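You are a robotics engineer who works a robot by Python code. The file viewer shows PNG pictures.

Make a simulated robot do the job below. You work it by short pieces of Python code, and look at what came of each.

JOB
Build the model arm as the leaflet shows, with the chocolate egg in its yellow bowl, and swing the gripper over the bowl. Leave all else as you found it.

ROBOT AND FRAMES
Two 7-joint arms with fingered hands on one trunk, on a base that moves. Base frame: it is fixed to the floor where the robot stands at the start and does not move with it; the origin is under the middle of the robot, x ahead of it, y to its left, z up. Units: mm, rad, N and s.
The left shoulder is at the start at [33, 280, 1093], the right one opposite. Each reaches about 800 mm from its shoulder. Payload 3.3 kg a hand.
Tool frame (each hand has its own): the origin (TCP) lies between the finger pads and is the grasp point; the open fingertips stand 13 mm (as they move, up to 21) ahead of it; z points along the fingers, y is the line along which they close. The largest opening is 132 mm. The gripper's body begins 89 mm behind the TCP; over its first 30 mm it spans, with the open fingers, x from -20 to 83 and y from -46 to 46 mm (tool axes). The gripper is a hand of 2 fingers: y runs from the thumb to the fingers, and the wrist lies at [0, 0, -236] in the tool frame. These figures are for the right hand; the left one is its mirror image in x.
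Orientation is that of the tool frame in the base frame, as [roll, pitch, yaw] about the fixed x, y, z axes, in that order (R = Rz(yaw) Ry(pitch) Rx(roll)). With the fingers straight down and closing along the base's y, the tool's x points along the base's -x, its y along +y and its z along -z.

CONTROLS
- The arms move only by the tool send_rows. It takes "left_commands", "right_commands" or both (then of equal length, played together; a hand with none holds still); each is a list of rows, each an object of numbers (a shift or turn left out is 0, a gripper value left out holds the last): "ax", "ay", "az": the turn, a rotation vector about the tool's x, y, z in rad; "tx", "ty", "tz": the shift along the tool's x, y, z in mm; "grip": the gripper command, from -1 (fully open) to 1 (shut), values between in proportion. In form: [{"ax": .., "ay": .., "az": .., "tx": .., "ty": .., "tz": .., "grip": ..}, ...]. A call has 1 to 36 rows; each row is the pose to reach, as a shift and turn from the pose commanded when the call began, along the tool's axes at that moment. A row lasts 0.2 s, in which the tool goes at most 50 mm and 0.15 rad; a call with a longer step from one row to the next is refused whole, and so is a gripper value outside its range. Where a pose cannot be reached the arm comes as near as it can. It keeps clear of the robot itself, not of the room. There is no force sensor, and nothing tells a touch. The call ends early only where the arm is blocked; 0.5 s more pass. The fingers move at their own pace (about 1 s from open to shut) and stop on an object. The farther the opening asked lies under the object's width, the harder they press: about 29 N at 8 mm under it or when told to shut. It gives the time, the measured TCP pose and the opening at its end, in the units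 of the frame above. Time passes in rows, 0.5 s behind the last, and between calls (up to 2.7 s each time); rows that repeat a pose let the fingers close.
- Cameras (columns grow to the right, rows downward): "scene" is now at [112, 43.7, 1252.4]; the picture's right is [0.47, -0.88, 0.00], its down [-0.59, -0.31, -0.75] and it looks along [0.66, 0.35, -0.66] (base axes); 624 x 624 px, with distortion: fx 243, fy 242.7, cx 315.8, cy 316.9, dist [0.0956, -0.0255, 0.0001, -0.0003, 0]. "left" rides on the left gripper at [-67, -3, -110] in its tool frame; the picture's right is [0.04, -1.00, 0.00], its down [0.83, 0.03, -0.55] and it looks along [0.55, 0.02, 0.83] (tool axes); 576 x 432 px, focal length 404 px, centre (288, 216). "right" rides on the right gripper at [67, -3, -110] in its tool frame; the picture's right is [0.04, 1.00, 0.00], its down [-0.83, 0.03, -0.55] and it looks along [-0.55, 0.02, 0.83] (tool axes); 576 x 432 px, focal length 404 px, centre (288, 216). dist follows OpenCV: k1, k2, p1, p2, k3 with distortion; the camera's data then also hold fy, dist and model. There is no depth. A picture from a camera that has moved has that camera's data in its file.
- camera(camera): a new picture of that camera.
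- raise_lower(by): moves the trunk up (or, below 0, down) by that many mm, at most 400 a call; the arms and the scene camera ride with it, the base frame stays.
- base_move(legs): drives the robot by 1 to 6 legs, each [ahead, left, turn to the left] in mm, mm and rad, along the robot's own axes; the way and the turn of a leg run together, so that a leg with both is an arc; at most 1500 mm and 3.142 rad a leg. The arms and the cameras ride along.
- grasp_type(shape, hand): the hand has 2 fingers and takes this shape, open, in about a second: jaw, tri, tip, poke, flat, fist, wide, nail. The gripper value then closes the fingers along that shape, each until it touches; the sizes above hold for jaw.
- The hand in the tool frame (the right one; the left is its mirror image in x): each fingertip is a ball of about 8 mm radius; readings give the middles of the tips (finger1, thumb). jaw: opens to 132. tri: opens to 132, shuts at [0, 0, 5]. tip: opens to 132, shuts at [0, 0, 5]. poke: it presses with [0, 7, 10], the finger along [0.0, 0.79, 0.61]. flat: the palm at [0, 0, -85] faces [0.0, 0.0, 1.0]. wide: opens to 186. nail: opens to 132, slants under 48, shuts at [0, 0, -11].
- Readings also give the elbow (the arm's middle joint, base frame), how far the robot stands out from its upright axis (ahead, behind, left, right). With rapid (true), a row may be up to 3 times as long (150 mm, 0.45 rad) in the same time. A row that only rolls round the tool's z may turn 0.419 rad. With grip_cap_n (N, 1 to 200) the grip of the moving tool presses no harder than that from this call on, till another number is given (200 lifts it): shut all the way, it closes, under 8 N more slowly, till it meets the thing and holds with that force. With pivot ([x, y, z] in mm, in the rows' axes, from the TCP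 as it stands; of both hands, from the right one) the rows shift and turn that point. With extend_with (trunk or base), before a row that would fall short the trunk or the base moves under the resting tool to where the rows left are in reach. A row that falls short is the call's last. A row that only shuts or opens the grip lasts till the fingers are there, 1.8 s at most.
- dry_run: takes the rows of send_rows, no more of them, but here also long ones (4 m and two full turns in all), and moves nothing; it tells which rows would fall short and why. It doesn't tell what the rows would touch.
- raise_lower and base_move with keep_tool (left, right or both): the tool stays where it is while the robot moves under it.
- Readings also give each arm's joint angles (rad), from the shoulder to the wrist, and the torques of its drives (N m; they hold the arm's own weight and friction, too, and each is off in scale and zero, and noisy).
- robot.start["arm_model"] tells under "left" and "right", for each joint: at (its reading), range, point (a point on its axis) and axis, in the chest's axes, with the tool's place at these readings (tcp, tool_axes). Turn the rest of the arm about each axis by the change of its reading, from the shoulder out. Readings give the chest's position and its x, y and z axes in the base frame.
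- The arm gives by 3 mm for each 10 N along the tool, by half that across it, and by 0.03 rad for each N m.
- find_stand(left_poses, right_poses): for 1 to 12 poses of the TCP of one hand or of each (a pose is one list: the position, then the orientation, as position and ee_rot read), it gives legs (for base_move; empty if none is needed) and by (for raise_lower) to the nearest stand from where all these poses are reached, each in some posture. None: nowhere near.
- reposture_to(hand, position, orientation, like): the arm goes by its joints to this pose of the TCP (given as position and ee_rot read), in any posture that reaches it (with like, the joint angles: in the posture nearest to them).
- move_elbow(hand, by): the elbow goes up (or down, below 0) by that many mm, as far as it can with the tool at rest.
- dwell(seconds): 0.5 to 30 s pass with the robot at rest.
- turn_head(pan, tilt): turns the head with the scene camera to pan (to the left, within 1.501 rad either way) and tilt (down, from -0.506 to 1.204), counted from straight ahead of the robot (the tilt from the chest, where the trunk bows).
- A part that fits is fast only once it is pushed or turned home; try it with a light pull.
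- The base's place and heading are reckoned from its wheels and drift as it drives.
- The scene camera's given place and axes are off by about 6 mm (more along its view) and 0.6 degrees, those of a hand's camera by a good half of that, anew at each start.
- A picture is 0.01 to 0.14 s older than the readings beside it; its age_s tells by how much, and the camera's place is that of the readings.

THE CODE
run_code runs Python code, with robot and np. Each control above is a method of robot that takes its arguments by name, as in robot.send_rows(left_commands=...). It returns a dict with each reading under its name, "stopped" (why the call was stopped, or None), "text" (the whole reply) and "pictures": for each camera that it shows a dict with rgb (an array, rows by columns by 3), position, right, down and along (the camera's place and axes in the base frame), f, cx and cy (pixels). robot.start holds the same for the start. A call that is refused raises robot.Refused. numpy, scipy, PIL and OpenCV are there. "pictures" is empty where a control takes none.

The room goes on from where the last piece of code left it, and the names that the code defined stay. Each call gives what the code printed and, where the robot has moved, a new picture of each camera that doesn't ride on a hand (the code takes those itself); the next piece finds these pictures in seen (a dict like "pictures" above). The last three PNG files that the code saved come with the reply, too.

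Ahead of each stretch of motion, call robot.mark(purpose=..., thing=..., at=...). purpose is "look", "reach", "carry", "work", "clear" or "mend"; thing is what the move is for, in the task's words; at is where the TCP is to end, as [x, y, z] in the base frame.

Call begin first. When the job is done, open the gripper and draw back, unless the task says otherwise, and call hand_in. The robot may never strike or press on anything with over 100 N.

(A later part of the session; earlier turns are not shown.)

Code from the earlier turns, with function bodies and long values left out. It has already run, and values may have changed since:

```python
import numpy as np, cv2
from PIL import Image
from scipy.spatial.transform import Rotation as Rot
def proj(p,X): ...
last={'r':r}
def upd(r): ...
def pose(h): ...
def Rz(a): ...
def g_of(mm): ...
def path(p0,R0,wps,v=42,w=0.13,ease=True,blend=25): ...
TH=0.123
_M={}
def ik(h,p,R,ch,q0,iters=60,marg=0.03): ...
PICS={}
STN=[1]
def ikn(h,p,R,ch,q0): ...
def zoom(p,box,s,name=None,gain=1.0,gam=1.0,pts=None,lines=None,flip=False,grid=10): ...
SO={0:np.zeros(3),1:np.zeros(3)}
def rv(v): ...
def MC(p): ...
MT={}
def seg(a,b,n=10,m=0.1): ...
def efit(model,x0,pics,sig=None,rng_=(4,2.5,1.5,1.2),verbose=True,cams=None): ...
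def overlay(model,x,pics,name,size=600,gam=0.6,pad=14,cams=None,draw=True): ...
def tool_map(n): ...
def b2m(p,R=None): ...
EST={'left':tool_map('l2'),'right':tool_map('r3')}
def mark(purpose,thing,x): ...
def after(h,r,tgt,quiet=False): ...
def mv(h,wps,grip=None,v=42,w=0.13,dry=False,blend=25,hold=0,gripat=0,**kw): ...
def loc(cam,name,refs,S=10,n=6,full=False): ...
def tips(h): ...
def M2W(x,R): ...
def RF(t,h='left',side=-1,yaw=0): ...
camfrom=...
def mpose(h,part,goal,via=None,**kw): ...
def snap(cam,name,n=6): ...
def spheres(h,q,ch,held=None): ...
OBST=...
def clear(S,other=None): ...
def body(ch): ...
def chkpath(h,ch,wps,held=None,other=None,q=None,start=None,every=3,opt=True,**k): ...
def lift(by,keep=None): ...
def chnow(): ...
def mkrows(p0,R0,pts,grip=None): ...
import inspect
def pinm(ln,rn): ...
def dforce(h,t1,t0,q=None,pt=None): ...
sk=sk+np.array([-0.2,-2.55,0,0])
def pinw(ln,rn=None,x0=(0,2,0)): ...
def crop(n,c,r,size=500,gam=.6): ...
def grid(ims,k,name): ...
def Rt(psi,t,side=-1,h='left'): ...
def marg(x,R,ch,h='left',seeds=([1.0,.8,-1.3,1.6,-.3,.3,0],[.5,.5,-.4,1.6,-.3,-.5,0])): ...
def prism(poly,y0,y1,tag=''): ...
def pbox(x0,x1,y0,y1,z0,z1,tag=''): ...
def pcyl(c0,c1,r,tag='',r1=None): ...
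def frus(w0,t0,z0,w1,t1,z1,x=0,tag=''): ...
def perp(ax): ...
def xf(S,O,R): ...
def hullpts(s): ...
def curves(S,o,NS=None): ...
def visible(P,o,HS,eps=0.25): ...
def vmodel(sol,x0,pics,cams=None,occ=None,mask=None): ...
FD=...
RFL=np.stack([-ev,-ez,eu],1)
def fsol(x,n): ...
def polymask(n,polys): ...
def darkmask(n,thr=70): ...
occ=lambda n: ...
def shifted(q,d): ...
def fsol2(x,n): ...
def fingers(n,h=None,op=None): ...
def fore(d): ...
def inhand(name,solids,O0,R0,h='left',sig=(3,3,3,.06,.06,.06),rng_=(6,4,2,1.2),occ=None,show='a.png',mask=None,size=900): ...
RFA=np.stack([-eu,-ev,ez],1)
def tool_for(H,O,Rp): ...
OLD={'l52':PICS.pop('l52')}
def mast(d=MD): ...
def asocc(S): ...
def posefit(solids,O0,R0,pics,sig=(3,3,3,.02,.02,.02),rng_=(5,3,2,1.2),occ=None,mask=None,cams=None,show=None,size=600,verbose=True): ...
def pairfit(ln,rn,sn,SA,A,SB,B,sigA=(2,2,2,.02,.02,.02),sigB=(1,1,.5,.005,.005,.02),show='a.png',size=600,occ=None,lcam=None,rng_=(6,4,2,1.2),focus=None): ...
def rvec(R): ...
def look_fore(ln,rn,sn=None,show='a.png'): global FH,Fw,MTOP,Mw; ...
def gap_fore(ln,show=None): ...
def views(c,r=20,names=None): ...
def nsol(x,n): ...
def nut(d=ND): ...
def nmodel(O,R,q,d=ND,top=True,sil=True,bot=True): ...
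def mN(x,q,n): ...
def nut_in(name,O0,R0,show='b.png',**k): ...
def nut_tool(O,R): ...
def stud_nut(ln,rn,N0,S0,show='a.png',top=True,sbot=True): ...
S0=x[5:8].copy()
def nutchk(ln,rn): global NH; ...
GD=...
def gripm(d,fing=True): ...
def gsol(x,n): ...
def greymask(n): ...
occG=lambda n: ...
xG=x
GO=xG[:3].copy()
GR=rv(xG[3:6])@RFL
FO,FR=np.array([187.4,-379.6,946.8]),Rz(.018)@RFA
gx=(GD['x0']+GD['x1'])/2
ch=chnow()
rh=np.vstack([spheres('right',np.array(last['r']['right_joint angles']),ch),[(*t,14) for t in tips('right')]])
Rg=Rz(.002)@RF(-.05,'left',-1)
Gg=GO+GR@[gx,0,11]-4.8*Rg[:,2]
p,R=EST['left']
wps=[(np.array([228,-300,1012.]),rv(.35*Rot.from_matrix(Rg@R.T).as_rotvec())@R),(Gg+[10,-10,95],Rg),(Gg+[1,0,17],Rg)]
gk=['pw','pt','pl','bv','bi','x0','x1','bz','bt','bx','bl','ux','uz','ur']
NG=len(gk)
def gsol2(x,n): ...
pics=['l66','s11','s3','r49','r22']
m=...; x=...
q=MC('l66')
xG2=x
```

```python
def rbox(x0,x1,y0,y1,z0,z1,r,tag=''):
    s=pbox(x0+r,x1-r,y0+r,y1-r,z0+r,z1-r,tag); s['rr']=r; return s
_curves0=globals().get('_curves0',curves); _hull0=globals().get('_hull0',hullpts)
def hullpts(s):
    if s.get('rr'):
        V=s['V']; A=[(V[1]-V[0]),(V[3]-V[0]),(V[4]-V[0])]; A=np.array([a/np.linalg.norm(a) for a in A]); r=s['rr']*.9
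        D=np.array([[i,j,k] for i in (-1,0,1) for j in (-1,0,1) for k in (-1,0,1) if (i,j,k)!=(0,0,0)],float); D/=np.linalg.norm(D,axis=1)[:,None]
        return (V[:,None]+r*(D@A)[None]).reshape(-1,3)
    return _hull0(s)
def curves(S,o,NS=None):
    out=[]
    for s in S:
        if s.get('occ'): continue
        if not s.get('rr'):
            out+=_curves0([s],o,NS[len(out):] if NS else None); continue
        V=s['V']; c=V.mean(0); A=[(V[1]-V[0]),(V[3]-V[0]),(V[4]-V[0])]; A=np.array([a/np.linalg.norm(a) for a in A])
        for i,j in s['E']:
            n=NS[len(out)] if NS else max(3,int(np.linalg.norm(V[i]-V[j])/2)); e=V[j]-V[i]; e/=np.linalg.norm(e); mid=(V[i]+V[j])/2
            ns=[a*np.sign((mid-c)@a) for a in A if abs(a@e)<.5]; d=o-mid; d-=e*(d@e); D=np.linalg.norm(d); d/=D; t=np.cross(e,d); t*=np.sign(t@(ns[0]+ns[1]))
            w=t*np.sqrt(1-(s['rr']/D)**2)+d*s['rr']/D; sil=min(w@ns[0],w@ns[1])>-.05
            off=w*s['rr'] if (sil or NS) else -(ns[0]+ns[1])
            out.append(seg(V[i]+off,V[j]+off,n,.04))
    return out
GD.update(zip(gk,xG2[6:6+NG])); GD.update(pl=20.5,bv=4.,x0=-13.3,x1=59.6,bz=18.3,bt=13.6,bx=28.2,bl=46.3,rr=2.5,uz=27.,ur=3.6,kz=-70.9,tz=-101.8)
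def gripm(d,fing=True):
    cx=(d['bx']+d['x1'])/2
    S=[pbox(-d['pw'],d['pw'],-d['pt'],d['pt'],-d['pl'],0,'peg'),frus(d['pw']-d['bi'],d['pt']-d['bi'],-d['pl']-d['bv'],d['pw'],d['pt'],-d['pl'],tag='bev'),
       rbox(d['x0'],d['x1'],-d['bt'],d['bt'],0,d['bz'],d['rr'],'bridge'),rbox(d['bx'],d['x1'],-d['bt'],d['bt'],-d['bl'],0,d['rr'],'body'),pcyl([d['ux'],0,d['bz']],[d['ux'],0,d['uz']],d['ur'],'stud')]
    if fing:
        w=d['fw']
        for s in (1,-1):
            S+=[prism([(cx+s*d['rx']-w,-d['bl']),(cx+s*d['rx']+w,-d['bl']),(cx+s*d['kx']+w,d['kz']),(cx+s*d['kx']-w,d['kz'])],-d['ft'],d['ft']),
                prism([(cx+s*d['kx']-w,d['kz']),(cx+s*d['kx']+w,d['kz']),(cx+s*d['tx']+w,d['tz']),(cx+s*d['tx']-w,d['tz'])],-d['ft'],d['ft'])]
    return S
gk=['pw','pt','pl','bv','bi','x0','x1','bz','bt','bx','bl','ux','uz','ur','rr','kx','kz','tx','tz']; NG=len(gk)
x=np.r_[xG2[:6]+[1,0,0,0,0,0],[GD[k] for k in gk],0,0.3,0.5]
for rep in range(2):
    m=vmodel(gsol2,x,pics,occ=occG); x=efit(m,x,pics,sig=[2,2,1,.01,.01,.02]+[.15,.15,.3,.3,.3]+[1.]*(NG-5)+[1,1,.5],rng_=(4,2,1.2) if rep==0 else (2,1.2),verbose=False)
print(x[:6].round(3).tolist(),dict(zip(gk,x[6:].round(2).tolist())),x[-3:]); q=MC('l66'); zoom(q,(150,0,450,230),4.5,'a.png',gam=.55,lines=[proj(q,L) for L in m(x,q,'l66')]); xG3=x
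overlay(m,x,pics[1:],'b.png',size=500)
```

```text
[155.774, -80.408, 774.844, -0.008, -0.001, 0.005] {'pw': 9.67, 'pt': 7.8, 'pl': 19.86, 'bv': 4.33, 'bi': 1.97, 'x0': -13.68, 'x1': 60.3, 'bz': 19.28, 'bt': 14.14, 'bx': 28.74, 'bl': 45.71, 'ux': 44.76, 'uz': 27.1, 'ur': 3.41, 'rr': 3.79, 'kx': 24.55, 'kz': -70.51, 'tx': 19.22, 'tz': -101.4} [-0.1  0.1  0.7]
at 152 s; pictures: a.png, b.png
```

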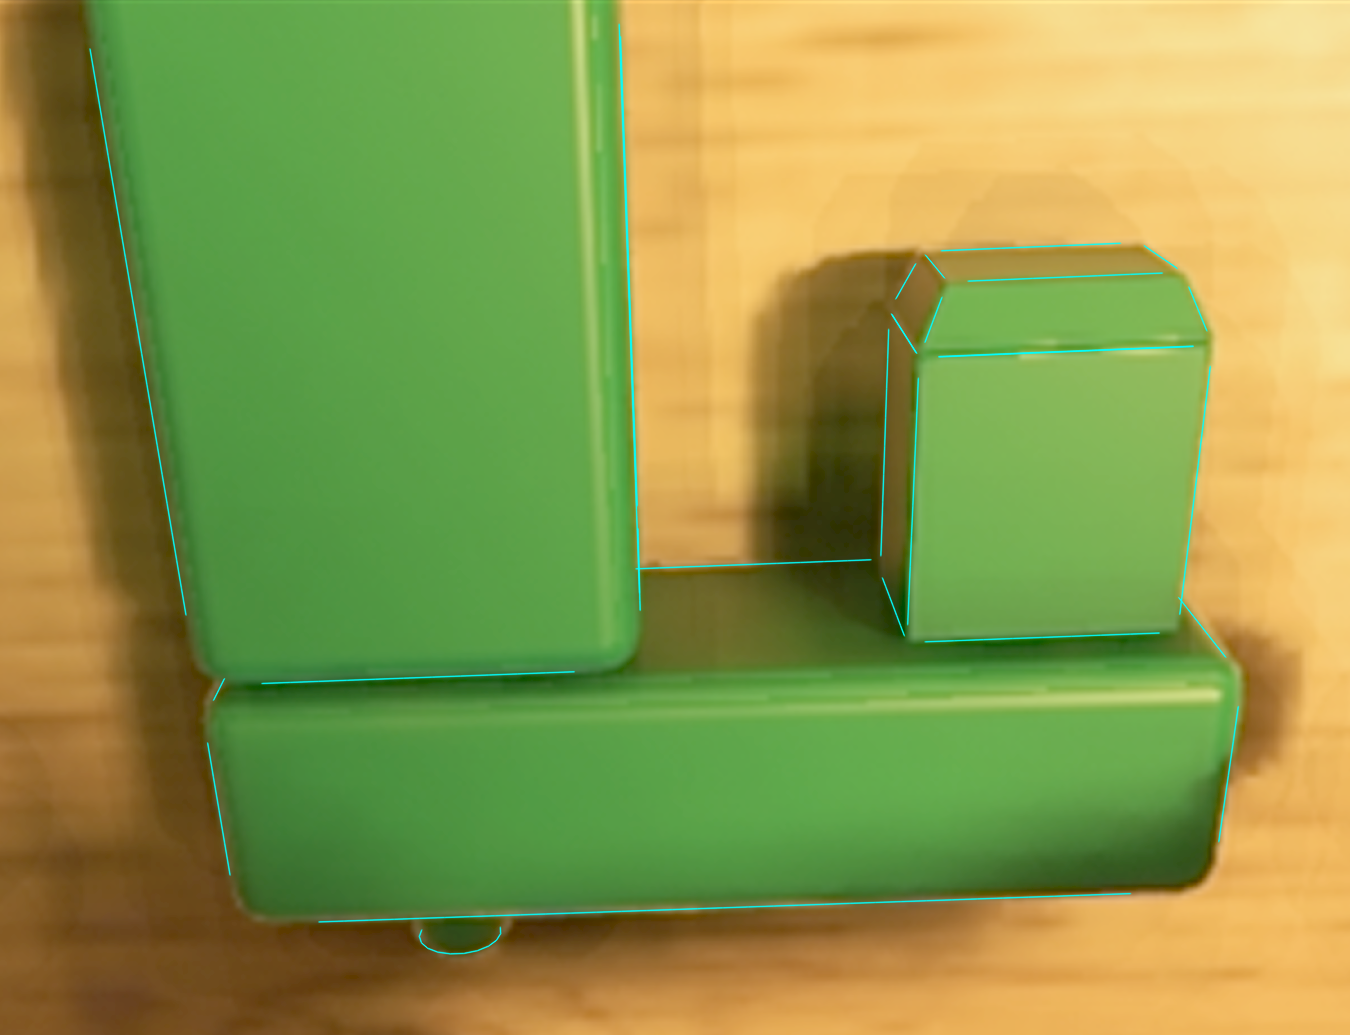

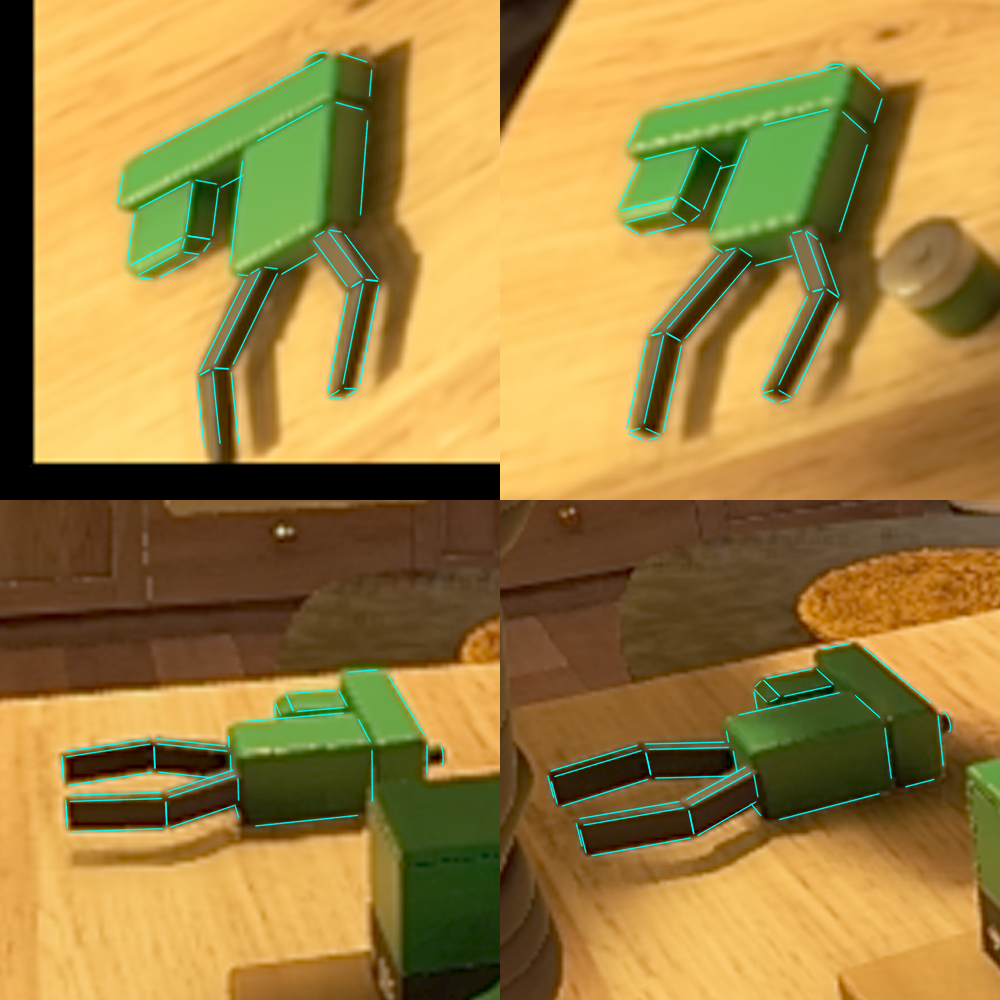

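```python
GD.update(zip(gk,xG3[6:6+NG])); GO=xG3[:3].copy(); GR=rv(xG3[3:6])@RFL; gx=(GD['x0']+GD['x1'])/2
Rg=Rz(.004)@RF(-.05,'left',-1); Gg=GO+xG3[-3:]+GR@[gx,.8,10.5]-4.2*Rg[:,2]+.6*Rg[:,1]
p,R=EST['left']; d=Gg-p; print(Gg,d)
rows=mkrows(p,R,[(p+d*[.8,.8,.35],Rg),(p+d*[1,1,.75],Rg),(Gg,Rg),(Gg,Rg)])
for i,g in enumerate([g_of(96),g_of(92),g_of(90),1.]): rows[i]['grip']=float(g)
r=upd(robot.send_rows(left_commands=rows,grip_cap_n=24)); after('left',r,(Gg,Rg))
loc('left','l67',['l66','l3','s3','s7','s11'])
p,R=EST['left']
GH=inhand('l67',gripm(GD),R.T@(GO-p),R.T@GR); print('moved',p+R@GH[0]-GO,rvec(R@GH[1]@GR.T))
print('tips in part',[np.round(GH[1].T@(np.array(t)-GH[0]),1).tolist() for t in r['left_fingertips']])
```

```text
[ 166.5 -104.2  779.1] [ -0.8   3.6 -19.3]
left t 154.0 stop None at [ 168.  -101.5  777.9] err [ 1.5  2.6 -1.2] [-2.0, 1.0, -1.0] open 68.7 tips [[-0.3, 41.4, 4.6], [-0.3, -44.9, 6.0]] 
   q [1.398, 0.963, -2.164, 1.73, -0.869, -0.169, 1.005] tq [10.13, 1.0, 4.13, 0.56, -0.06, 0.08, -0.01] elb [ 109.4   29.9 1220.2]
l67 he [ -68.5   -3.4 -110.2] [0.0005, 0.0, 0.0008]
('n', 'l67') [ 0.5 -1.9  0.7 -1.   0.   0.6] +- [0.1 0.2 0.2 0.7 0.9 0.7]
l67-l66T 43/45; l67-l3T 30/31; l67-s3T 31/31; l67-s7T 34/34; l67-s11T 33/33
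tool [ 167.1 -103.2  778.8] vs est [ 0.6  0.9 -0.3] [-2.3  0.4 -1.8]
fit [-12.614, -24.878, 3.435, 0.053, -0.0, -0.051] sd [0.04, 0.02, 0.08, 0.0, 0.0, 0.0] rms 0.92
moved [-1.5  2.   1.1] [0.056, 0.0, 0.048]
tips in part [[66.8, -1.5, 8.8], [-19.2, 4.2, 13.2]]
at 154 s; pictures: scene, a.png
```

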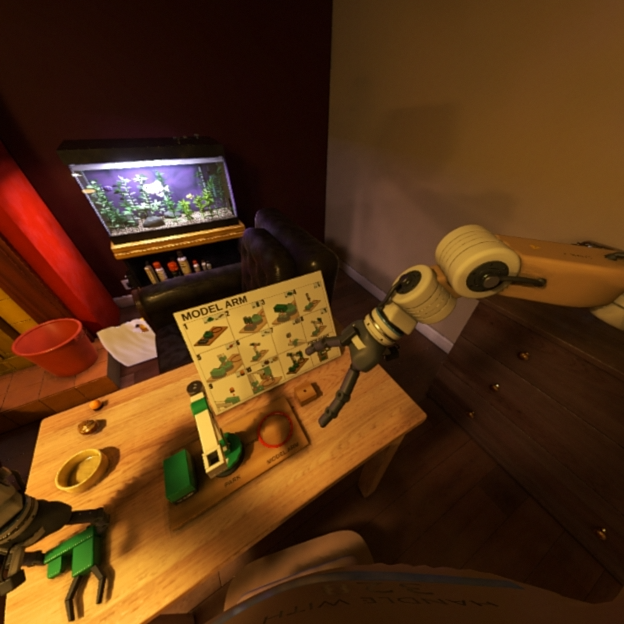

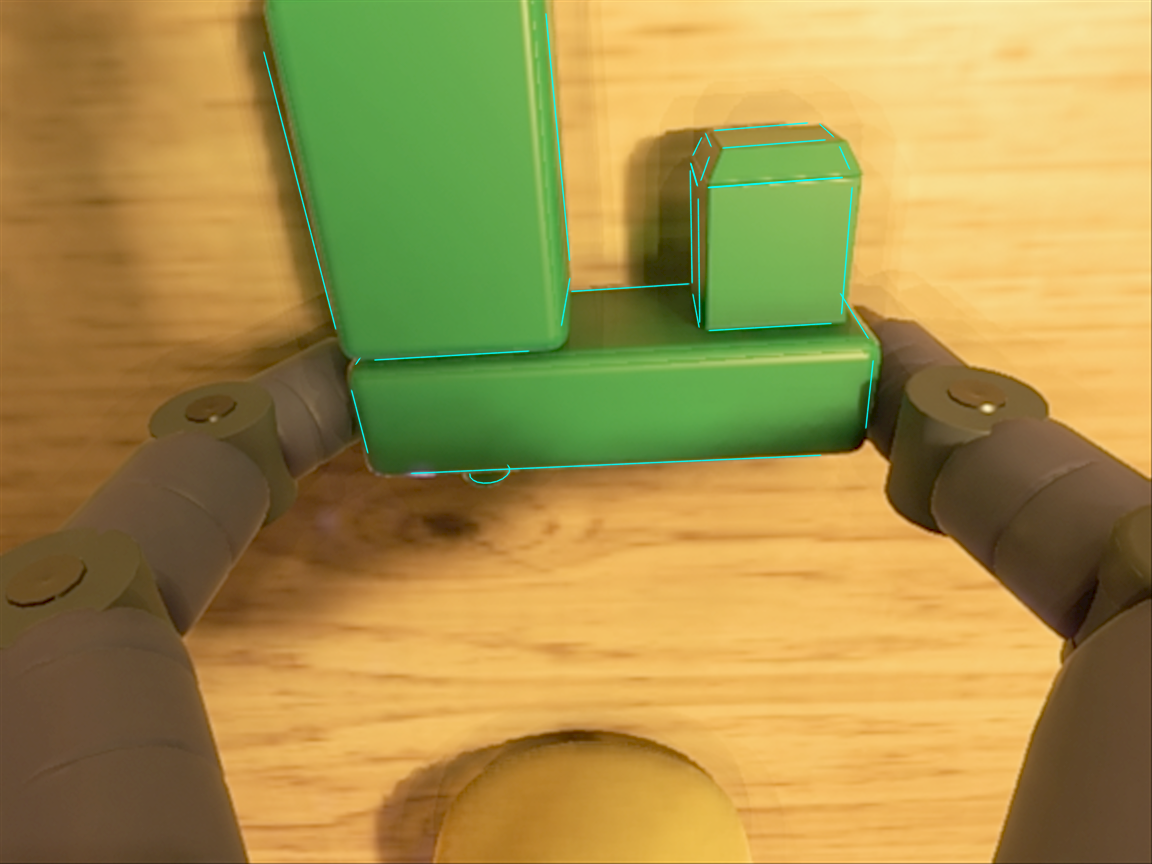

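```python
GH=inhand('l67',gripm(GD),R.T@(GO+[0,2.3,0.5]-p),R.T@GR,sig=(2,2,1,.01,.01,.02),rng_=(4,2,1.2)); print('moved',p+R@GH[0]-GO,rvec(R@GH[1]@GR.T))
print('tips in part',[np.round(GH[1].T@(np.array(t)-GH[0]),1).tolist() for t in r['left_fingertips']])
Fw=posefit(fore(FD)[2:7],FO,FR,['r55','s13'],sig=(1,1,1,.005,.005,.01),rng_=(3,2,1.2),show='b.png',occ=lambda n:xf(nut(),S0,np.eye(3))+xf(mast(),sk[:3],Rz(.018)))
TIP=Fw[0]+Fw[1]@[FD['sx'],0,FD['sz']]; print('tip socket',TIP,rvec(Fw[1]@RFA.T))
hov=tool_for(GH,TIP+[0,0,24.5+14],FR); print(hov[0])
held=[(*(GH[0]+GH[1]@np.array(a[:3],float)),a[3]) for a in [(0,0,-12,15),(0,0,9,17),(22,0,9,17),(45,0,9,19),(44,0,-15,21),(44,0,-35,21),(20,0,-70,8),(69,0,-70,8),(25,0,-98,7),(64,0,-98,7)]]
wps=[(p+[0,0,50],R),(hov[0]+[0,62,6],hov[1]),hov]
q=chkpath('left',ch,wps,held=held,other=rh,every=1)
mv('left',wps,dry=True)
```

```text
fit [-12.472, -25.347, 3.727, -0.001, 0.002, -0.022] sd [0.02, 0.01, 0.05, 0.0, 0.0, 0.0] rms 0.85
moved [-1.4  2.5  0.8] [0.0, -0.002, 0.022]
tips in part [[67.0, 1.9, 10.4], [-19.3, 2.8, 12.5]]
fit [187.289, -379.628, 947.05, 0.028, -0.007, -0.009] sd [0.04, 0.11, 0.05, 0.0, 0.0, 0.0] rms 0.76
tip socket [  88.7 -381.2  969.4] [0.028, -0.007, 0.009]
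[  63.  -378.7 1019.9]
20 rows
0 e 0 m 0.48 [1.42, 1.01, -2.08, 1.78, -0.97, -0.17, 1.01] [167.0, -103.0, 800.0] elb [103.0, 37.0, 1224.0] clr 14 24
1 e 0 m 0.41 [1.48, 1.09, -2.03, 1.91, -1.05, -0.18, 1.03] [165.0, -108.0, 832.0] elb [92.0, 53.0, 1238.0] clr 45 24
2 e 0 m 0.47 [1.47, 1.18, -1.99, 2.04, -1.0, -0.26, 0.95] [159.0, -121.0, 845.0] elb [73.0, 73.0, 1240.0] clr 56 24
3 e 0 m 0.36 [1.45, 1.27, -1.96, 2.15, -0.93, -0.32, 0.85] [152.0, -134.0, 857.0] elb [53.0, 90.0, 1241.0] clr 64 27
4 e 0 m 0.28 [1.4, 1.36, -1.92, 2.24, -0.83, -0.36, 0.72] [146.0, -147.0, 869.0] elb [32.0, 105.0, 1241.0] clr 67 27
5 e 0 m 0.21 [1.34, 1.45, -1.89, 2.31, -0.71, -0.38, 0.56] [140.0, -160.0, 881.0] elb [10.0, 118.0, 1243.0] clr 70 27
6 e 0 m 0.16 [1.27, 1.52, -1.88, 2.36, -0.56, -0.37, 0.38] [133.0, -173.0, 893.0] elb [-10.0, 127.0, 1245.0] clr 73 27
7 e 0 m 0.12 [1.19, 1.58, -1.88, 2.39, -0.39, -0.34, 0.19] [127.0, -186.0, 905.0] elb [-26.0, 134.0, 1249.0] clr 76 27
8 e 0 m 0.11 [1.12, 1.62, -1.89, 2.41, -0.23, -0.28, 0.01] [120.0, -199.0, 917.0] elb [-38.0, 138.0, 1253.0] clr 79 27
9 e 0 m 0.10 [1.05, 1.64, -1.9, 2.41, -0.09, -0.2, -0.15] [114.0, -212.0, 929.0] elb [-44.0, 140.0, 1256.0] clr 83 27
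10 e 0 m 0.10 [0.98, 1.65, -1.91, 2.41, 0.03, -0.11, -0.3] [108.0, -225.0, 941.0] elb [-46.0, 141.0, 1256.0] clr 88 27
11 e 0 m 0.12 [0.92, 1.64, -1.91, 2.4, 0.13, -0.01, -0.42] [101.0, -238.0, 953.0] elb [-45.0, 140.0, 1255.0] clr 90 22
12 e 0 m 0.13 [0.86, 1.62, -1.9, 2.38, 0.2, 0.09, -0.52] [95.0, -251.0, 965.0] elb [-41.0, 139.0, 1251.0] clr 79 22
13 e 0 m 0.16 [0.81, 1.59, -1.89, 2.35, 0.26, 0.18, -0.61] [89.0, -264.0, 977.0] elb [-35.0, 137.0, 1245.0] clr 70 22
14 e 0 m 0.19 [0.77, 1.55, -1.86, 2.33, 0.29, 0.28, -0.69] [82.0, -277.0, 989.0] elb [-28.0, 134.0, 1237.0] clr 62 23
15 e 0 m 0.22 [0.75, 1.51, -1.83, 2.3, 0.31, 0.37, -0.76] [76.0, -290.0, 1002.0] elb [-21.0, 130.0, 1228.0] clr 53 23
16 e 0 m 0.25 [0.73, 1.46, -1.8, 2.27, 0.32, 0.45, -0.82] [70.0, -303.0, 1014.0] elb [-13.0, 125.0, 1217.0] clr 43 24
17 e 0 m 0.29 [0.72, 1.39, -1.76, 2.23, 0.31, 0.51, -0.88] [64.0, -320.0, 1023.0] elb [-2.0, 117.0, 1203.0] clr 31 24
18 e 0 m 0.27 [0.71, 1.28, -1.73, 2.24, 0.3, 0.38, -0.89] [63.0, -358.0, 1022.0] elb [15.0, 101.0, 1178.0] clr 1 25
19 e 0 m 0.28 [0.7, 1.21, -1.7, 2.24, 0.29, 0.31, -0.89] [63.0, -379.0, 1020.0] elb [24.0, 89.0, 1163.0] clr -5 25
20 every row is in reach
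at 154 s; pictures: scene, a.png, b.png
```

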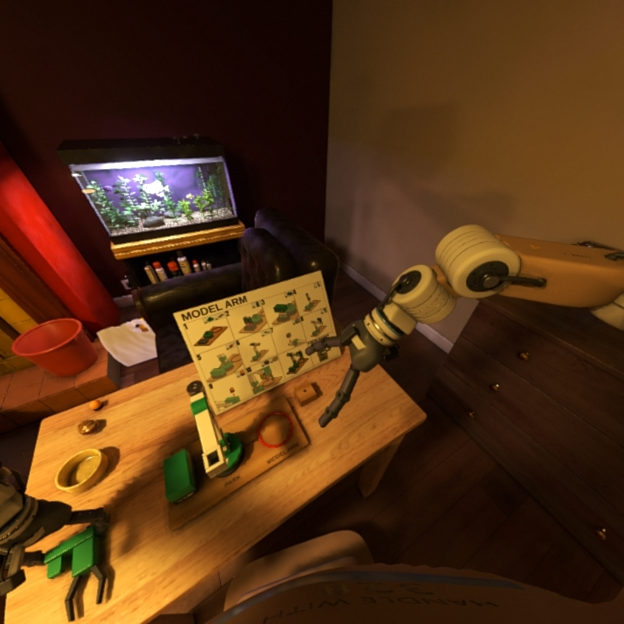

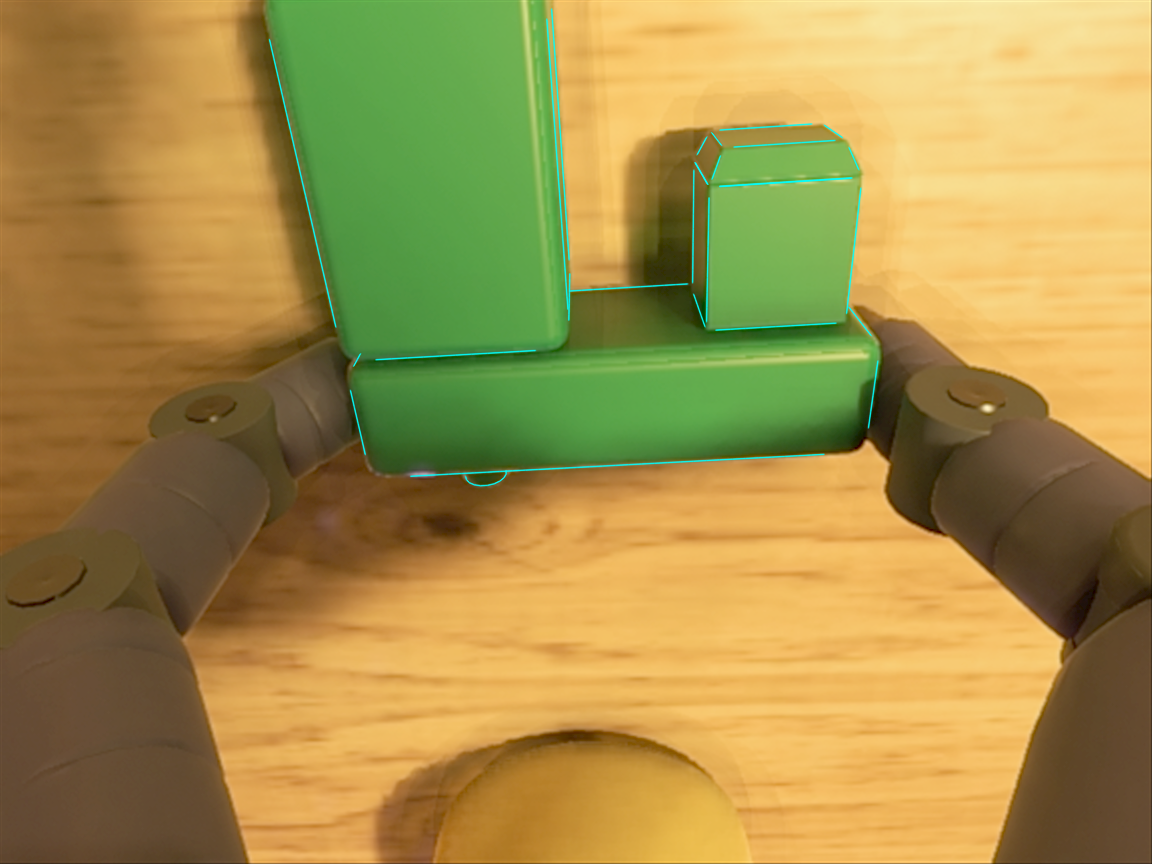

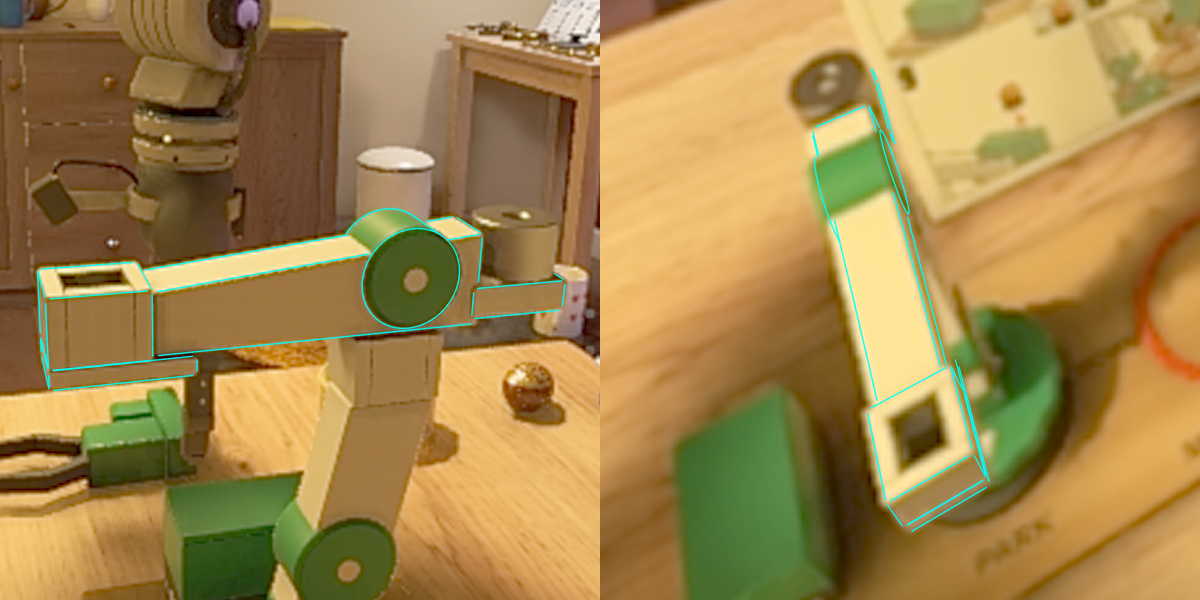

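```python
def slerp(R0,R1,f): return rv(f*Rot.from_matrix(R1@R0.T).as_rotvec())@R0
def score(h,ch,wps,held=None,other=None,**k):
    q=np.array(last['r'][h+'_joint angles']); lo,hi=_M[h][-2:]; oth=body(ch) if other is None else np.vstack([body(ch),other]); pts=path(*EST[h],wps,**k); M=[];C=[];Q2=[]
    for a in pts:
        q,e,el=ik(h,*M2W(a[0],a[1]),ch,q,iters=10); q,e,el=ikn(h,*M2W(a[0],a[1]),ch,q); M.append(np.minimum(q-lo,hi-q).min() if e<1 else -1); C.append(clear(spheres(h,q,ch,held),oth).min()); Q2.append(q[1])
    return len(pts),round(min(M),2),round(max(Q2),2),round(min(C[1:-2])),round(min(C[-2:]))
hov=tool_for(GH,TIP+[-12,0,24.5+12],FR)
for mid in [(150,-215,905),(170,-215,915),(170,-250,925),(140,-230,890),(120,-240,890),(180,-200,900)]:
  for end in [(10,70,-10),(0,55,-5)]:
    wps=[(p+[0,0,45],R),(np.array(mid,float),slerp(R,hov[1],.55)),(hov[0]+end,hov[1]),hov]
    print(mid,end,score('left',ch,wps,held,rh))
```

```text
(150, -215, 905) (10, 70, -10) (20, np.float64(0.25), np.float64(1.53), 29, 2)
(150, -215, 905) (0, 55, -5) (20, np.float64(0.25), np.float64(1.53), 26, 2)
(170, -215, 915) (10, 70, -10) (20, np.float64(0.25), np.float64(1.53), 29, 2)
(170, -215, 915) (0, 55, -5) (20, np.float64(0.25), np.float64(1.53), 26, 2)
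(170, -250, 925) (10, 70, -10) (20, np.float64(0.25), np.float64(1.48), 28, 2)
(170, -250, 925) (0, 55, -5) (20, np.float64(0.24), np.float64(1.48), 25, 2)
(140, -230, 890) (10, 70, -10) (20, np.float64(0.25), np.float64(1.48), 29, 2)
(140, -230, 890) (0, 55, -5) (20, np.float64(0.25), np.float64(1.47), 26, 2)
(120, -240, 890) (10, 70, -10) (20, np.float64(0.22), np.float64(1.47), 28, 2)
(120, -240, 890) (0, 55, -5) (20, np.float64(0.22), np.float64(1.46), 25, 2)
(180, -200, 900) (10, 70, -10) (20, np.float64(0.25), np.float64(1.52), 29, 2)
(180, -200, 900) (0, 55, -5) (20, np.float64(0.25), np.float64(1.52), 26, 2)
at 154 s; pictures: none, as the robot has not moved
```

```python
wps=[(p+[0,0,45],R),(np.array([145,-235,900.]),slerp(R,hov[1],.55)),(hov[0]+[5,60,-5],hov[1]),hov]
if mv('left',wps,dry=True,v=36):
    mark('carry','gripper (of the model arm)',tool_for(GH,TIP+[0,0,1],FR)[0])
    r=mv('left',wps,v=36)
    loc('right','r56',['r55','r45','r49']); loc('scene','s14',['s13','s7']); snap('left','l68')
    Image.fromarray(np.hstack([PICS['l68']['rgb'],PICS['r56']['rgb']])).save('b.png')
    GH2=inhand('l68',gripm(GD),*GH,sig=(2,2,2,.03,.06,.03)); OLD['l68']=PICS.pop('l68'); print(GH2[0]-GH[0],rvec(GH2[1]@GH[1].T))
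```

```text
20 every row is in reach
left t 159.1 stop None at [  52.6 -375.7 1017.8] err [ 1.7  3.  -0.1] [-1.0, 2.0, 0.0] open 67.4 tips [[-0.3, 41.4, 4.6], [-0.1, -43.8, 3.7]] 
   q [0.962, 1.162, -2.098, 2.255, 0.468, 0.293, -0.918] tq [5.57, 2.96, 3.37, 3.64, 1.22, 0.64, -0.07] elb [  49.7   81.8 1177.5]
r56 he [  65.6   -2.1 -111.2] [0.0019, 0.0049, 0.0023]
('n', 'r56') [ 0.   0.3 -2.2  1.8 -0.8  1.4] +- [0.1 0.  0.  0.1 0.1 0.1]
r56-r55T 297/309; r56-r55P 19/22; r56-r55L 55/55; r56-r45T 187/197; r56-r45P 5/9; r56-r45L 32/34; r56-r49T 136/147; r56-r49P 3/5; r56-r49L 34/34
tool [  91.8 -583.8 1036. ] vs est [-0.  -0.2 -0. ] [ 0.2 -0.1 -0.1]
('n', 's14') [ 0.4 -0.1 -1.7  0.1  0.4 -0.2] +- [0.2 0.1 0.1 0.1 0.3 0.1]
s14-s13T 532/540; s14-s13P 58/58; s14-s13L 370/375; s14-s7T 293/313; s14-s7P 39/39; s14-s7L 329/332
l68 he [ -67.4   -2.3 -110.3] [0.0006, 0.0001, 0.0]
fit [-12.448, -24.829, 3.774, 0.007, 0.014, 0.003] sd [0.02, 0.01, 0.05, 0.0, 0.0, 0.0] rms 0.85
[0.  0.5 0. ] [0.007, 0.014, 0.003]
at 159 s; pictures: scene, b.png, a.png
```

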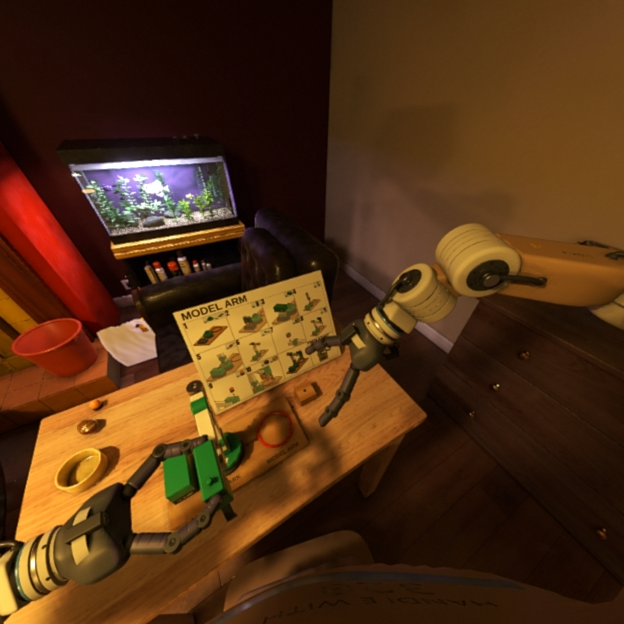

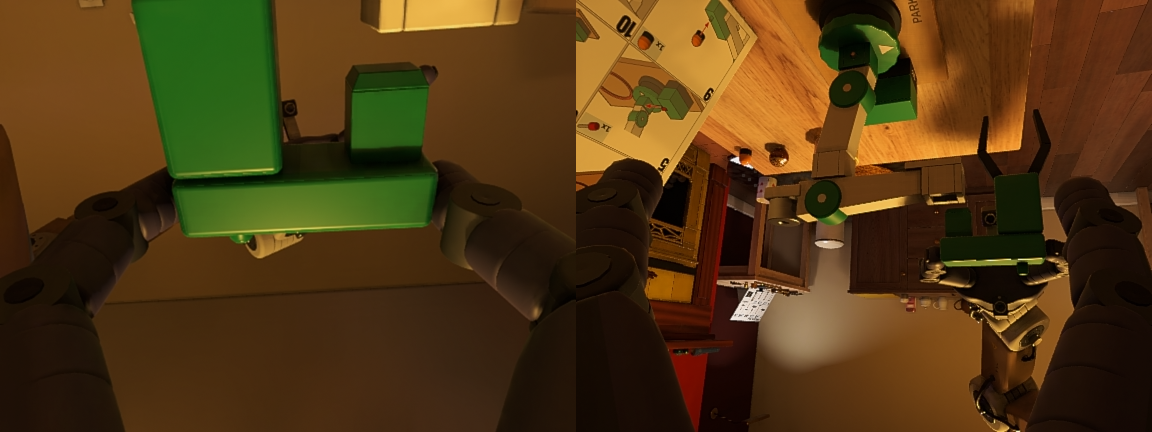

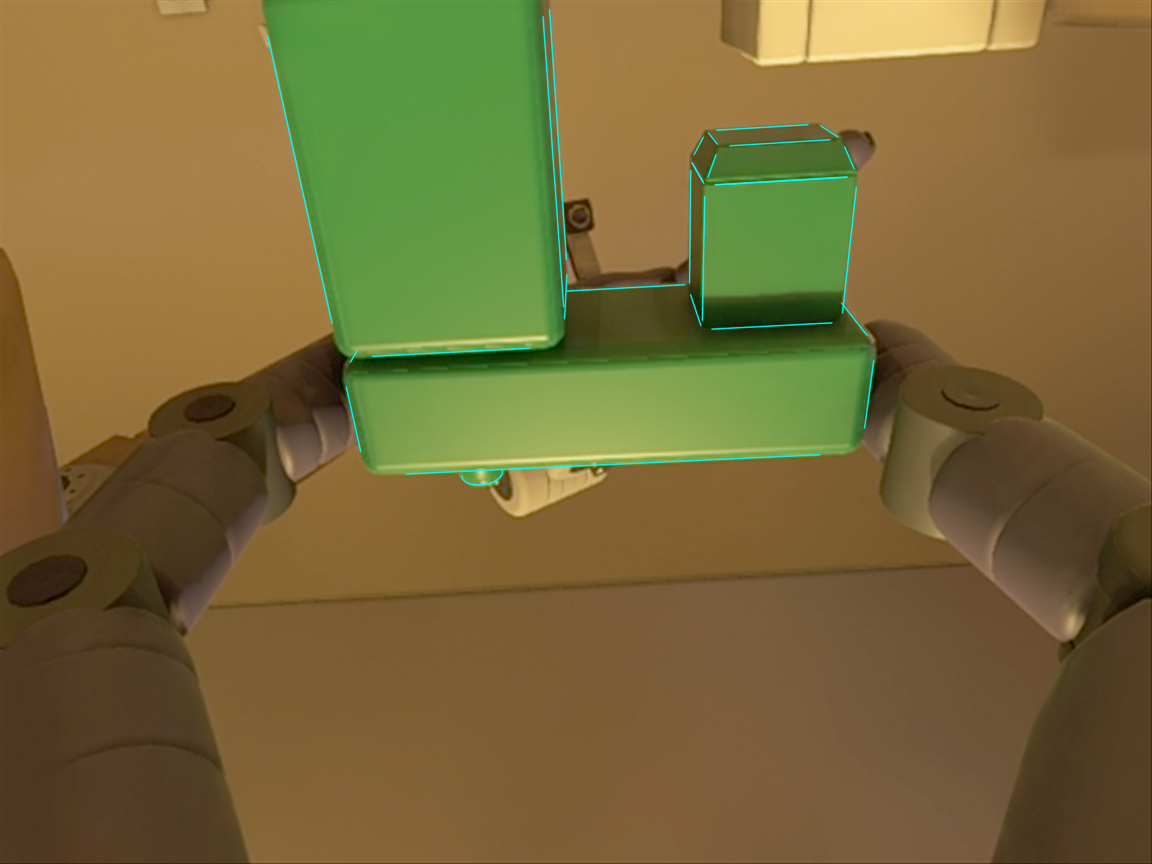

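```python
GH=GH2
def tipm(d=FD):
    S=fore(d); return [S[2],S[3],rbox(d['sx']-15.9,d['sx']+15.9,-13.6,13.6,0,d['sz']+.2,.7,'sock'),rbox(d['fx'],d['sx']+15.9,-13.6,13.6,d['fz'],0,.7,'floor'),
                       pbox(d['sx']-10.25,d['sx']+10.25,-8.2,8.2,d['sz']+.15,d['sz']+.25,'mouth')]
def look_grip(ln,rn,sn=None,show='a.png',new=True):
    global GH,Gw,Fw,TIP
    if new:
        loc('right',rn,['r56','r55','r45'])
        if sn: loc('scene',sn,['s14','s13'])
        snap('left',ln); GH=inhand(ln,gripm(GD),*GH,show=None,rng_=(4,2,1.2),sig=(2,2,2,.02,.03,.02),occ=lambda n:xf(tipm()[1:4],EST['left'][1].T@(Fw[0]-EST['left'][0]),EST['left'][1].T@Fw[1])); OLD[ln]=PICS.pop(ln)
    p,R=EST['left']; R=b2m(*pose('left'))[1]
    G0=posefit(gripm(GD),p+R@GH[0],R@GH[1],[n for n in (rn,sn) if n],sig=(3,3,3,.003,.003,.003),verbose=False,rng_=(7,4,2,1.2),occ=lambda n:xf(tipm()[1:4],*Fw))
    lc=camfrom('left',*tool_for(GH,*G0),OLD[ln]['rgb'])
    Gw,Fw,dx=pairfit(ln,rn,sn,gripm(GD),G0,tipm(),(FO,FR),sigA=(1,1,1,.005,.005,.005),sigB=(.5,.5,.5,.002,.005,.005),lcam=lc,show=show,size=500,focus=(TIP+[-12,0,12],50))
    TIP=Fw[0]+Fw[1]@[FD['sx'],0,FD['sz']]; t=tool_for(GH,*Gw); print('tool',t[0],'vs est',t[0]-p,rvec(t[1]@R.T),'dx',dx.round(3).tolist())
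    print('root-top',np.round(Gw[0]-TIP,2).tolist(),'pegtip-top',np.round(Gw[0]-Gw[1][:,2]*24.2-TIP,2).tolist(),'rel rot',rvec(Gw[1]@Fw[1].T),'tip',TIP,rvec(Fw[1]@RFA.T))
    return t
FO=np.array([187.35,-379.6,946.9]); FR=rv([0,-.006,.014])@RFA; Fw=(FO,FR)
p,R=EST['left']; EST['left']=(p+[0,2,0],R)
T=look_grip('l68','r56','s14',new=False)
```

```text
tool [  52.4 -377.4 1016. ] vs est [ 1.4 -0.7 -1.9] [0.007, -0.001, -0.01] dx [0.013, 0.081, 0.066, 0.005, -0.0, 0.005]
root-top [-11.16, 1.56, 34.5] pegtip-top [-11.1, 1.38, 10.31] rel rot [-0.021, 0.004, 0.003] tip [  88.7 -381.6  969.5] [0.013, -0.006, 0.013]
at 159 s; pictures: a.png
```

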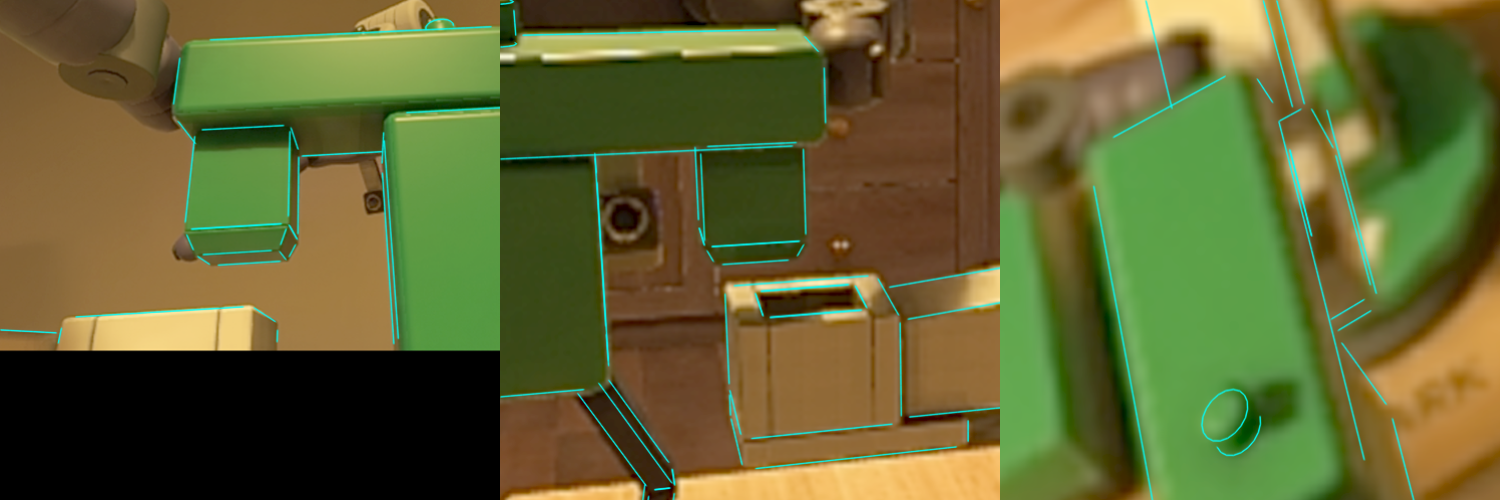

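```python
EST['left']=T; RT=rv([.003,0,0])@FR
r=mpose('left',Gw,(TIP+[0,0,24.2+3.2],RT),v=6)
T=look_grip('l69','r57','s15')
```

```text
left t 160.1 stop None at [  62.  -379.6 1009.8] err [-1.5 -0.5  0.9] [5.0, 9.0, -2994.0] open 67.4 tips [[-0.3, 41.4, 4.6], [-0.1, -43.8, 3.7]] 
   q [0.969, 1.141, -2.084, 2.213, 0.459, 0.297, -0.894] tq [6.7, 3.11, 3.57, 3.58, 1.1, 0.58, -0.02] elb [  49.    76.2 1177.6]
r57 he [  65.6   -2.2 -111.2] [0.0019, 0.0049, 0.0021]
('n', 'r57') [-0.1 -0.5  0.  -0.4  0.1  0. ] +- [0.7 0.9 0.8 0.9 1.1 0.9]
r57-r56T 6/13; r57-r55T 7/17; r57-r55P 0/5; r57-r45P 0/5
tool [-185.2  566.5 1038.7] vs est [-277.  1150.3    2.8] [   10.      6.3 -3005.7]
Traceback (most recent call last):
  File "code161", line 3, in <module>
    T=look_grip('l69','r57','s15')
  File "code160", line 9, in look_grip
    if sn: loc('scene',sn,['s14','s13'])
           ~~~^^^^^^^^^^^^^^^^^^^^^^^^^^
  File "code31", line 42, in loc
    ba(free=[name],verbose=(rep==1))
    ~~^^^^^^^^^^^^^^^^^^^^^^^^^^^^^^
  File "code29", line 32, in ba
    x=np.concatenate([v for k,v in blocks]).astype(float)
      ~~~~~~~~~~~~~~^^^^^^^^^^^^^^^^^^^^^^^
ValueError: need at least one array to concatenate
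at 160 s; pictures: scene
```

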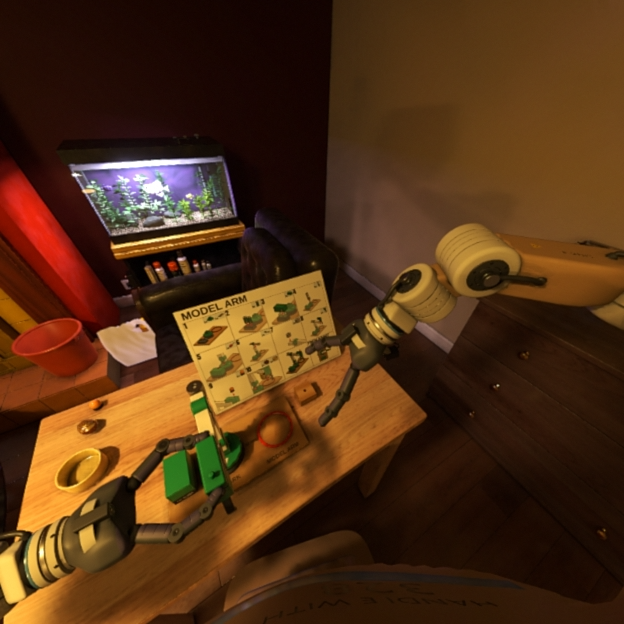

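```python
RGT=RT.copy(); print(TH)
used=set()
for k,f in list(globals().items()):
    if inspect.isfunction(f) and f.__code__.co_filename.startswith('code'):
        def names(c):
            s=set(c.co_names)
            for k_ in c.co_consts:
                if hasattr(k_,'co_names'): s|=names(k_)
            return s
        used|={n for n in names(f.__code__) if n in globals() and not inspect.isfunction(globals()[n]) and not inspect.ismodule(globals()[n])}
print(sorted(used))
```

```text
0.123
['C0', 'C_', 'ConvexHull', 'DC', 'EPOCH', 'EST', 'EXT', 'FD', 'FH', 'FO', 'FR', 'Fw', 'G', 'GD', 'GH', 'Gw', 'HE', 'HEs', 'HEt', 'HOLE', 'I3', 'MD', 'MT', 'MTOP', 'Mw', 'ND', 'NG', 'NH', 'NK', 'OBS', 'OBST', 'OLD', 'Om_', 'PICS', 'PIN', 'PT', 'RES', 'RFA', 'RFL', 'RT', 'Rm_', 'Rot', 'S0', 'SIGC', 'SO', 'STH', 'STN', 'Slerp', 'T', 'TH', 'TIP', 'TO', 'U', 'Z', '_M', 'a70', 'b1', 'c_', 'cin', 'cv', 'eu', 'ev', 'ez', 'gk', 'hh', 'inh', 'keys', 'last', 'lp', 'rng', 'robot', 'sk', 'sk0', 'tp', 'x']
at 160 s; pictures: none, as the robot has not moved
```

```python
RT=Rz(-TH)
for n in ('r57','s15'):
    PICS.pop(n,None)
    for k in [k for k in MT if n in k[:2]]: MT.pop(k)
EST['right']=tool_map('r56'); print(b2m(*pose('left'))[0],EST['left'][0],EST['right'][0],SO[STN[0]])
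T=look_grip('l69','r57','s15')
```

```text
[  62.  -379.6 1009.8] [  63.5 -379.1 1008.9] [  91.8 -583.8 1036. ] [-0.4  3.9  0. ]
r57 he [  65.6   -2.2 -111.2] [0.0019, 0.0049, 0.0021]
('n', 'r57') [-0.   0.4 -2.2  1.7 -0.8  1.4] +- [0.  0.  0.  0.1 0.1 0.1]
r57-r56T 336/350; r57-r56P 14/21; r57-r56L 52/52; r57-r55T 299/309; r57-r55P 28/29; r57-r55L 53/53; r57-r45T 185/199; r57-r45P 5/6; r57-r45L 32/33
tool [  91.7 -583.6 1036. ] vs est [-0.   0.1  0.1] [-0.1 -0.1  0.2]
('n', 's15') [ 0.3 -0.1 -1.7  0.   0.4 -0.2] +- [0.2 0.1 0.1 0.1 0.2 0.1]
s15-s14T 555/555; s15-s14P 46/46; s15-s14L 388/388; s15-s13T 533/542; s15-s13P 43/44; s15-s13L 371/375
l69 he [ -68.3   -1.9 -111.5] [0.0007, 0.0011, -0.0013]
fit [-12.375, -24.803, 3.859, -0.001, 0.002, 0.001] sd [0.03, 0.01, 0.05, 0.0, 0.0, 0.0] rms 0.74
tool [  62.3 -379.7 1008.1] vs est [-1.2 -0.6 -0.8] [0.008, 0.001, -0.007] dx [0.089, 0.035, 0.008, 0.005, 0.001, 0.002]
root-top [-1.3, -0.67, 26.75] pegtip-top [-1.1, -0.53, 2.55] rel rot [-0.009, -0.003, 0.002] tip [  88.8 -381.6  969.5] [0.014, -0.005, 0.015]
at 160 s; pictures: a.png
```

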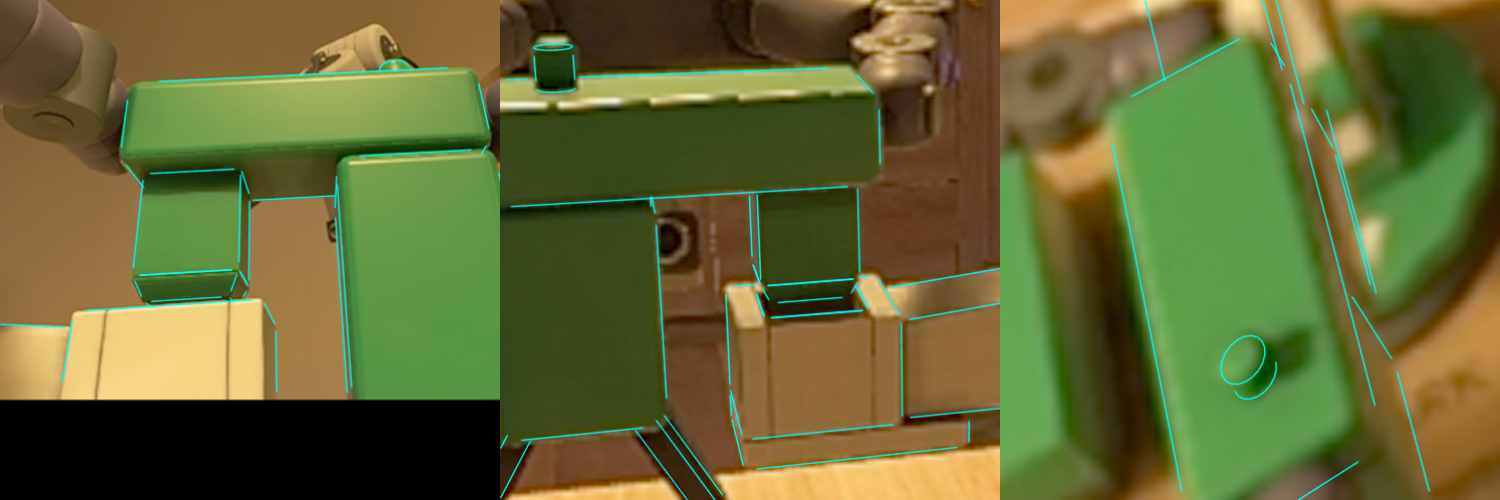

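```python
EST['left']=T; t69=last['r']['left_joint torques']
r=mpose('left',Gw,(TIP+[.1,.1,24.2-10],RGT),via=[(TIP+[.3,.2,24.2+.5],RGT)],v=4,blend=1); CMD=EST['left']
print(dforce('left',r['left_joint torques'],t69))
T=look_grip('l70','r58','s16')
```

```text
left t 161.6 stop None at [  64.5 -377.7  997.5] err [0.8 1.2 1.9] [-5.0, -3.0, 7.0] open 67.3 tips [[-0.3, 41.4, 4.6], [-0.1, -43.8, 3.7]] 
   q [0.942, 1.121, -2.082, 2.168, 0.476, 0.321, -0.895] tq [5.9, 3.64, 3.64, 3.16, 1.2, 0.76, -0.02] elb [  49.2   71.4 1169.5]
(array([-0.1,  2.7,  0.6]), array([-0.7, -0.2,  0.2, -0.3,  0. ,  0.1, -0. ]))
r58 he [  65.6   -2.2 -111.3] [0.0019, 0.0049, 0.0021]
('n', 'r58') [ 0.   0.4 -2.2  1.8 -0.8  1.5] +- [0.  0.  0.  0.1 0.1 0.1]
r58-r56T 336/344; r58-r56P 14/18; r58-r56L 51/51; r58-r55T 290/299; r58-r55P 26/27; r58-r55L 54/54; r58-r45T 181/193; r58-r45P 4/8; r58-r45L 31/33
tool [  91.7 -583.7 1036. ] vs est [ 0.  -0.1 -0. ] [ 0.1 -0.   0.1]
('n', 's16') [ 0.2 -0.  -1.8  0.   0.3 -0.2] +- [0.2 0.1 0.1 0.1 0.2 0.1]
s16-s14T 556/558; s16-s14P 41/41; s16-s14L 386/386; s16-s13T 535/544; s16-s13P 41/43; s16-s13L 372/374
l70 he [ -66.7   -1.8 -109.7] [0.0012, -0.0013, -0.0014]
fit [-12.367, -24.821, 3.876, 0.002, -0.006, -0.001] sd [0.03, 0.01, 0.06, 0.0, 0.0, 0.0] rms 0.75
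tool [  63.7 -379.1  996.1] vs est [-0.  -0.2  0.6] [0.007, -0.0, -0.007] dx [-0.103, 0.72, -0.04, -0.006, 0.0, 0.011]
root-top [0.05, -0.24, 15.26] pegtip-top [0.25, 0.01, -8.94] rel rot [0.003, 0.001, 0.002] tip [  88.9 -381.4  969. ] [0.008, -0.009, 0.015]
at 162 s; pictures: scene, a.png
```

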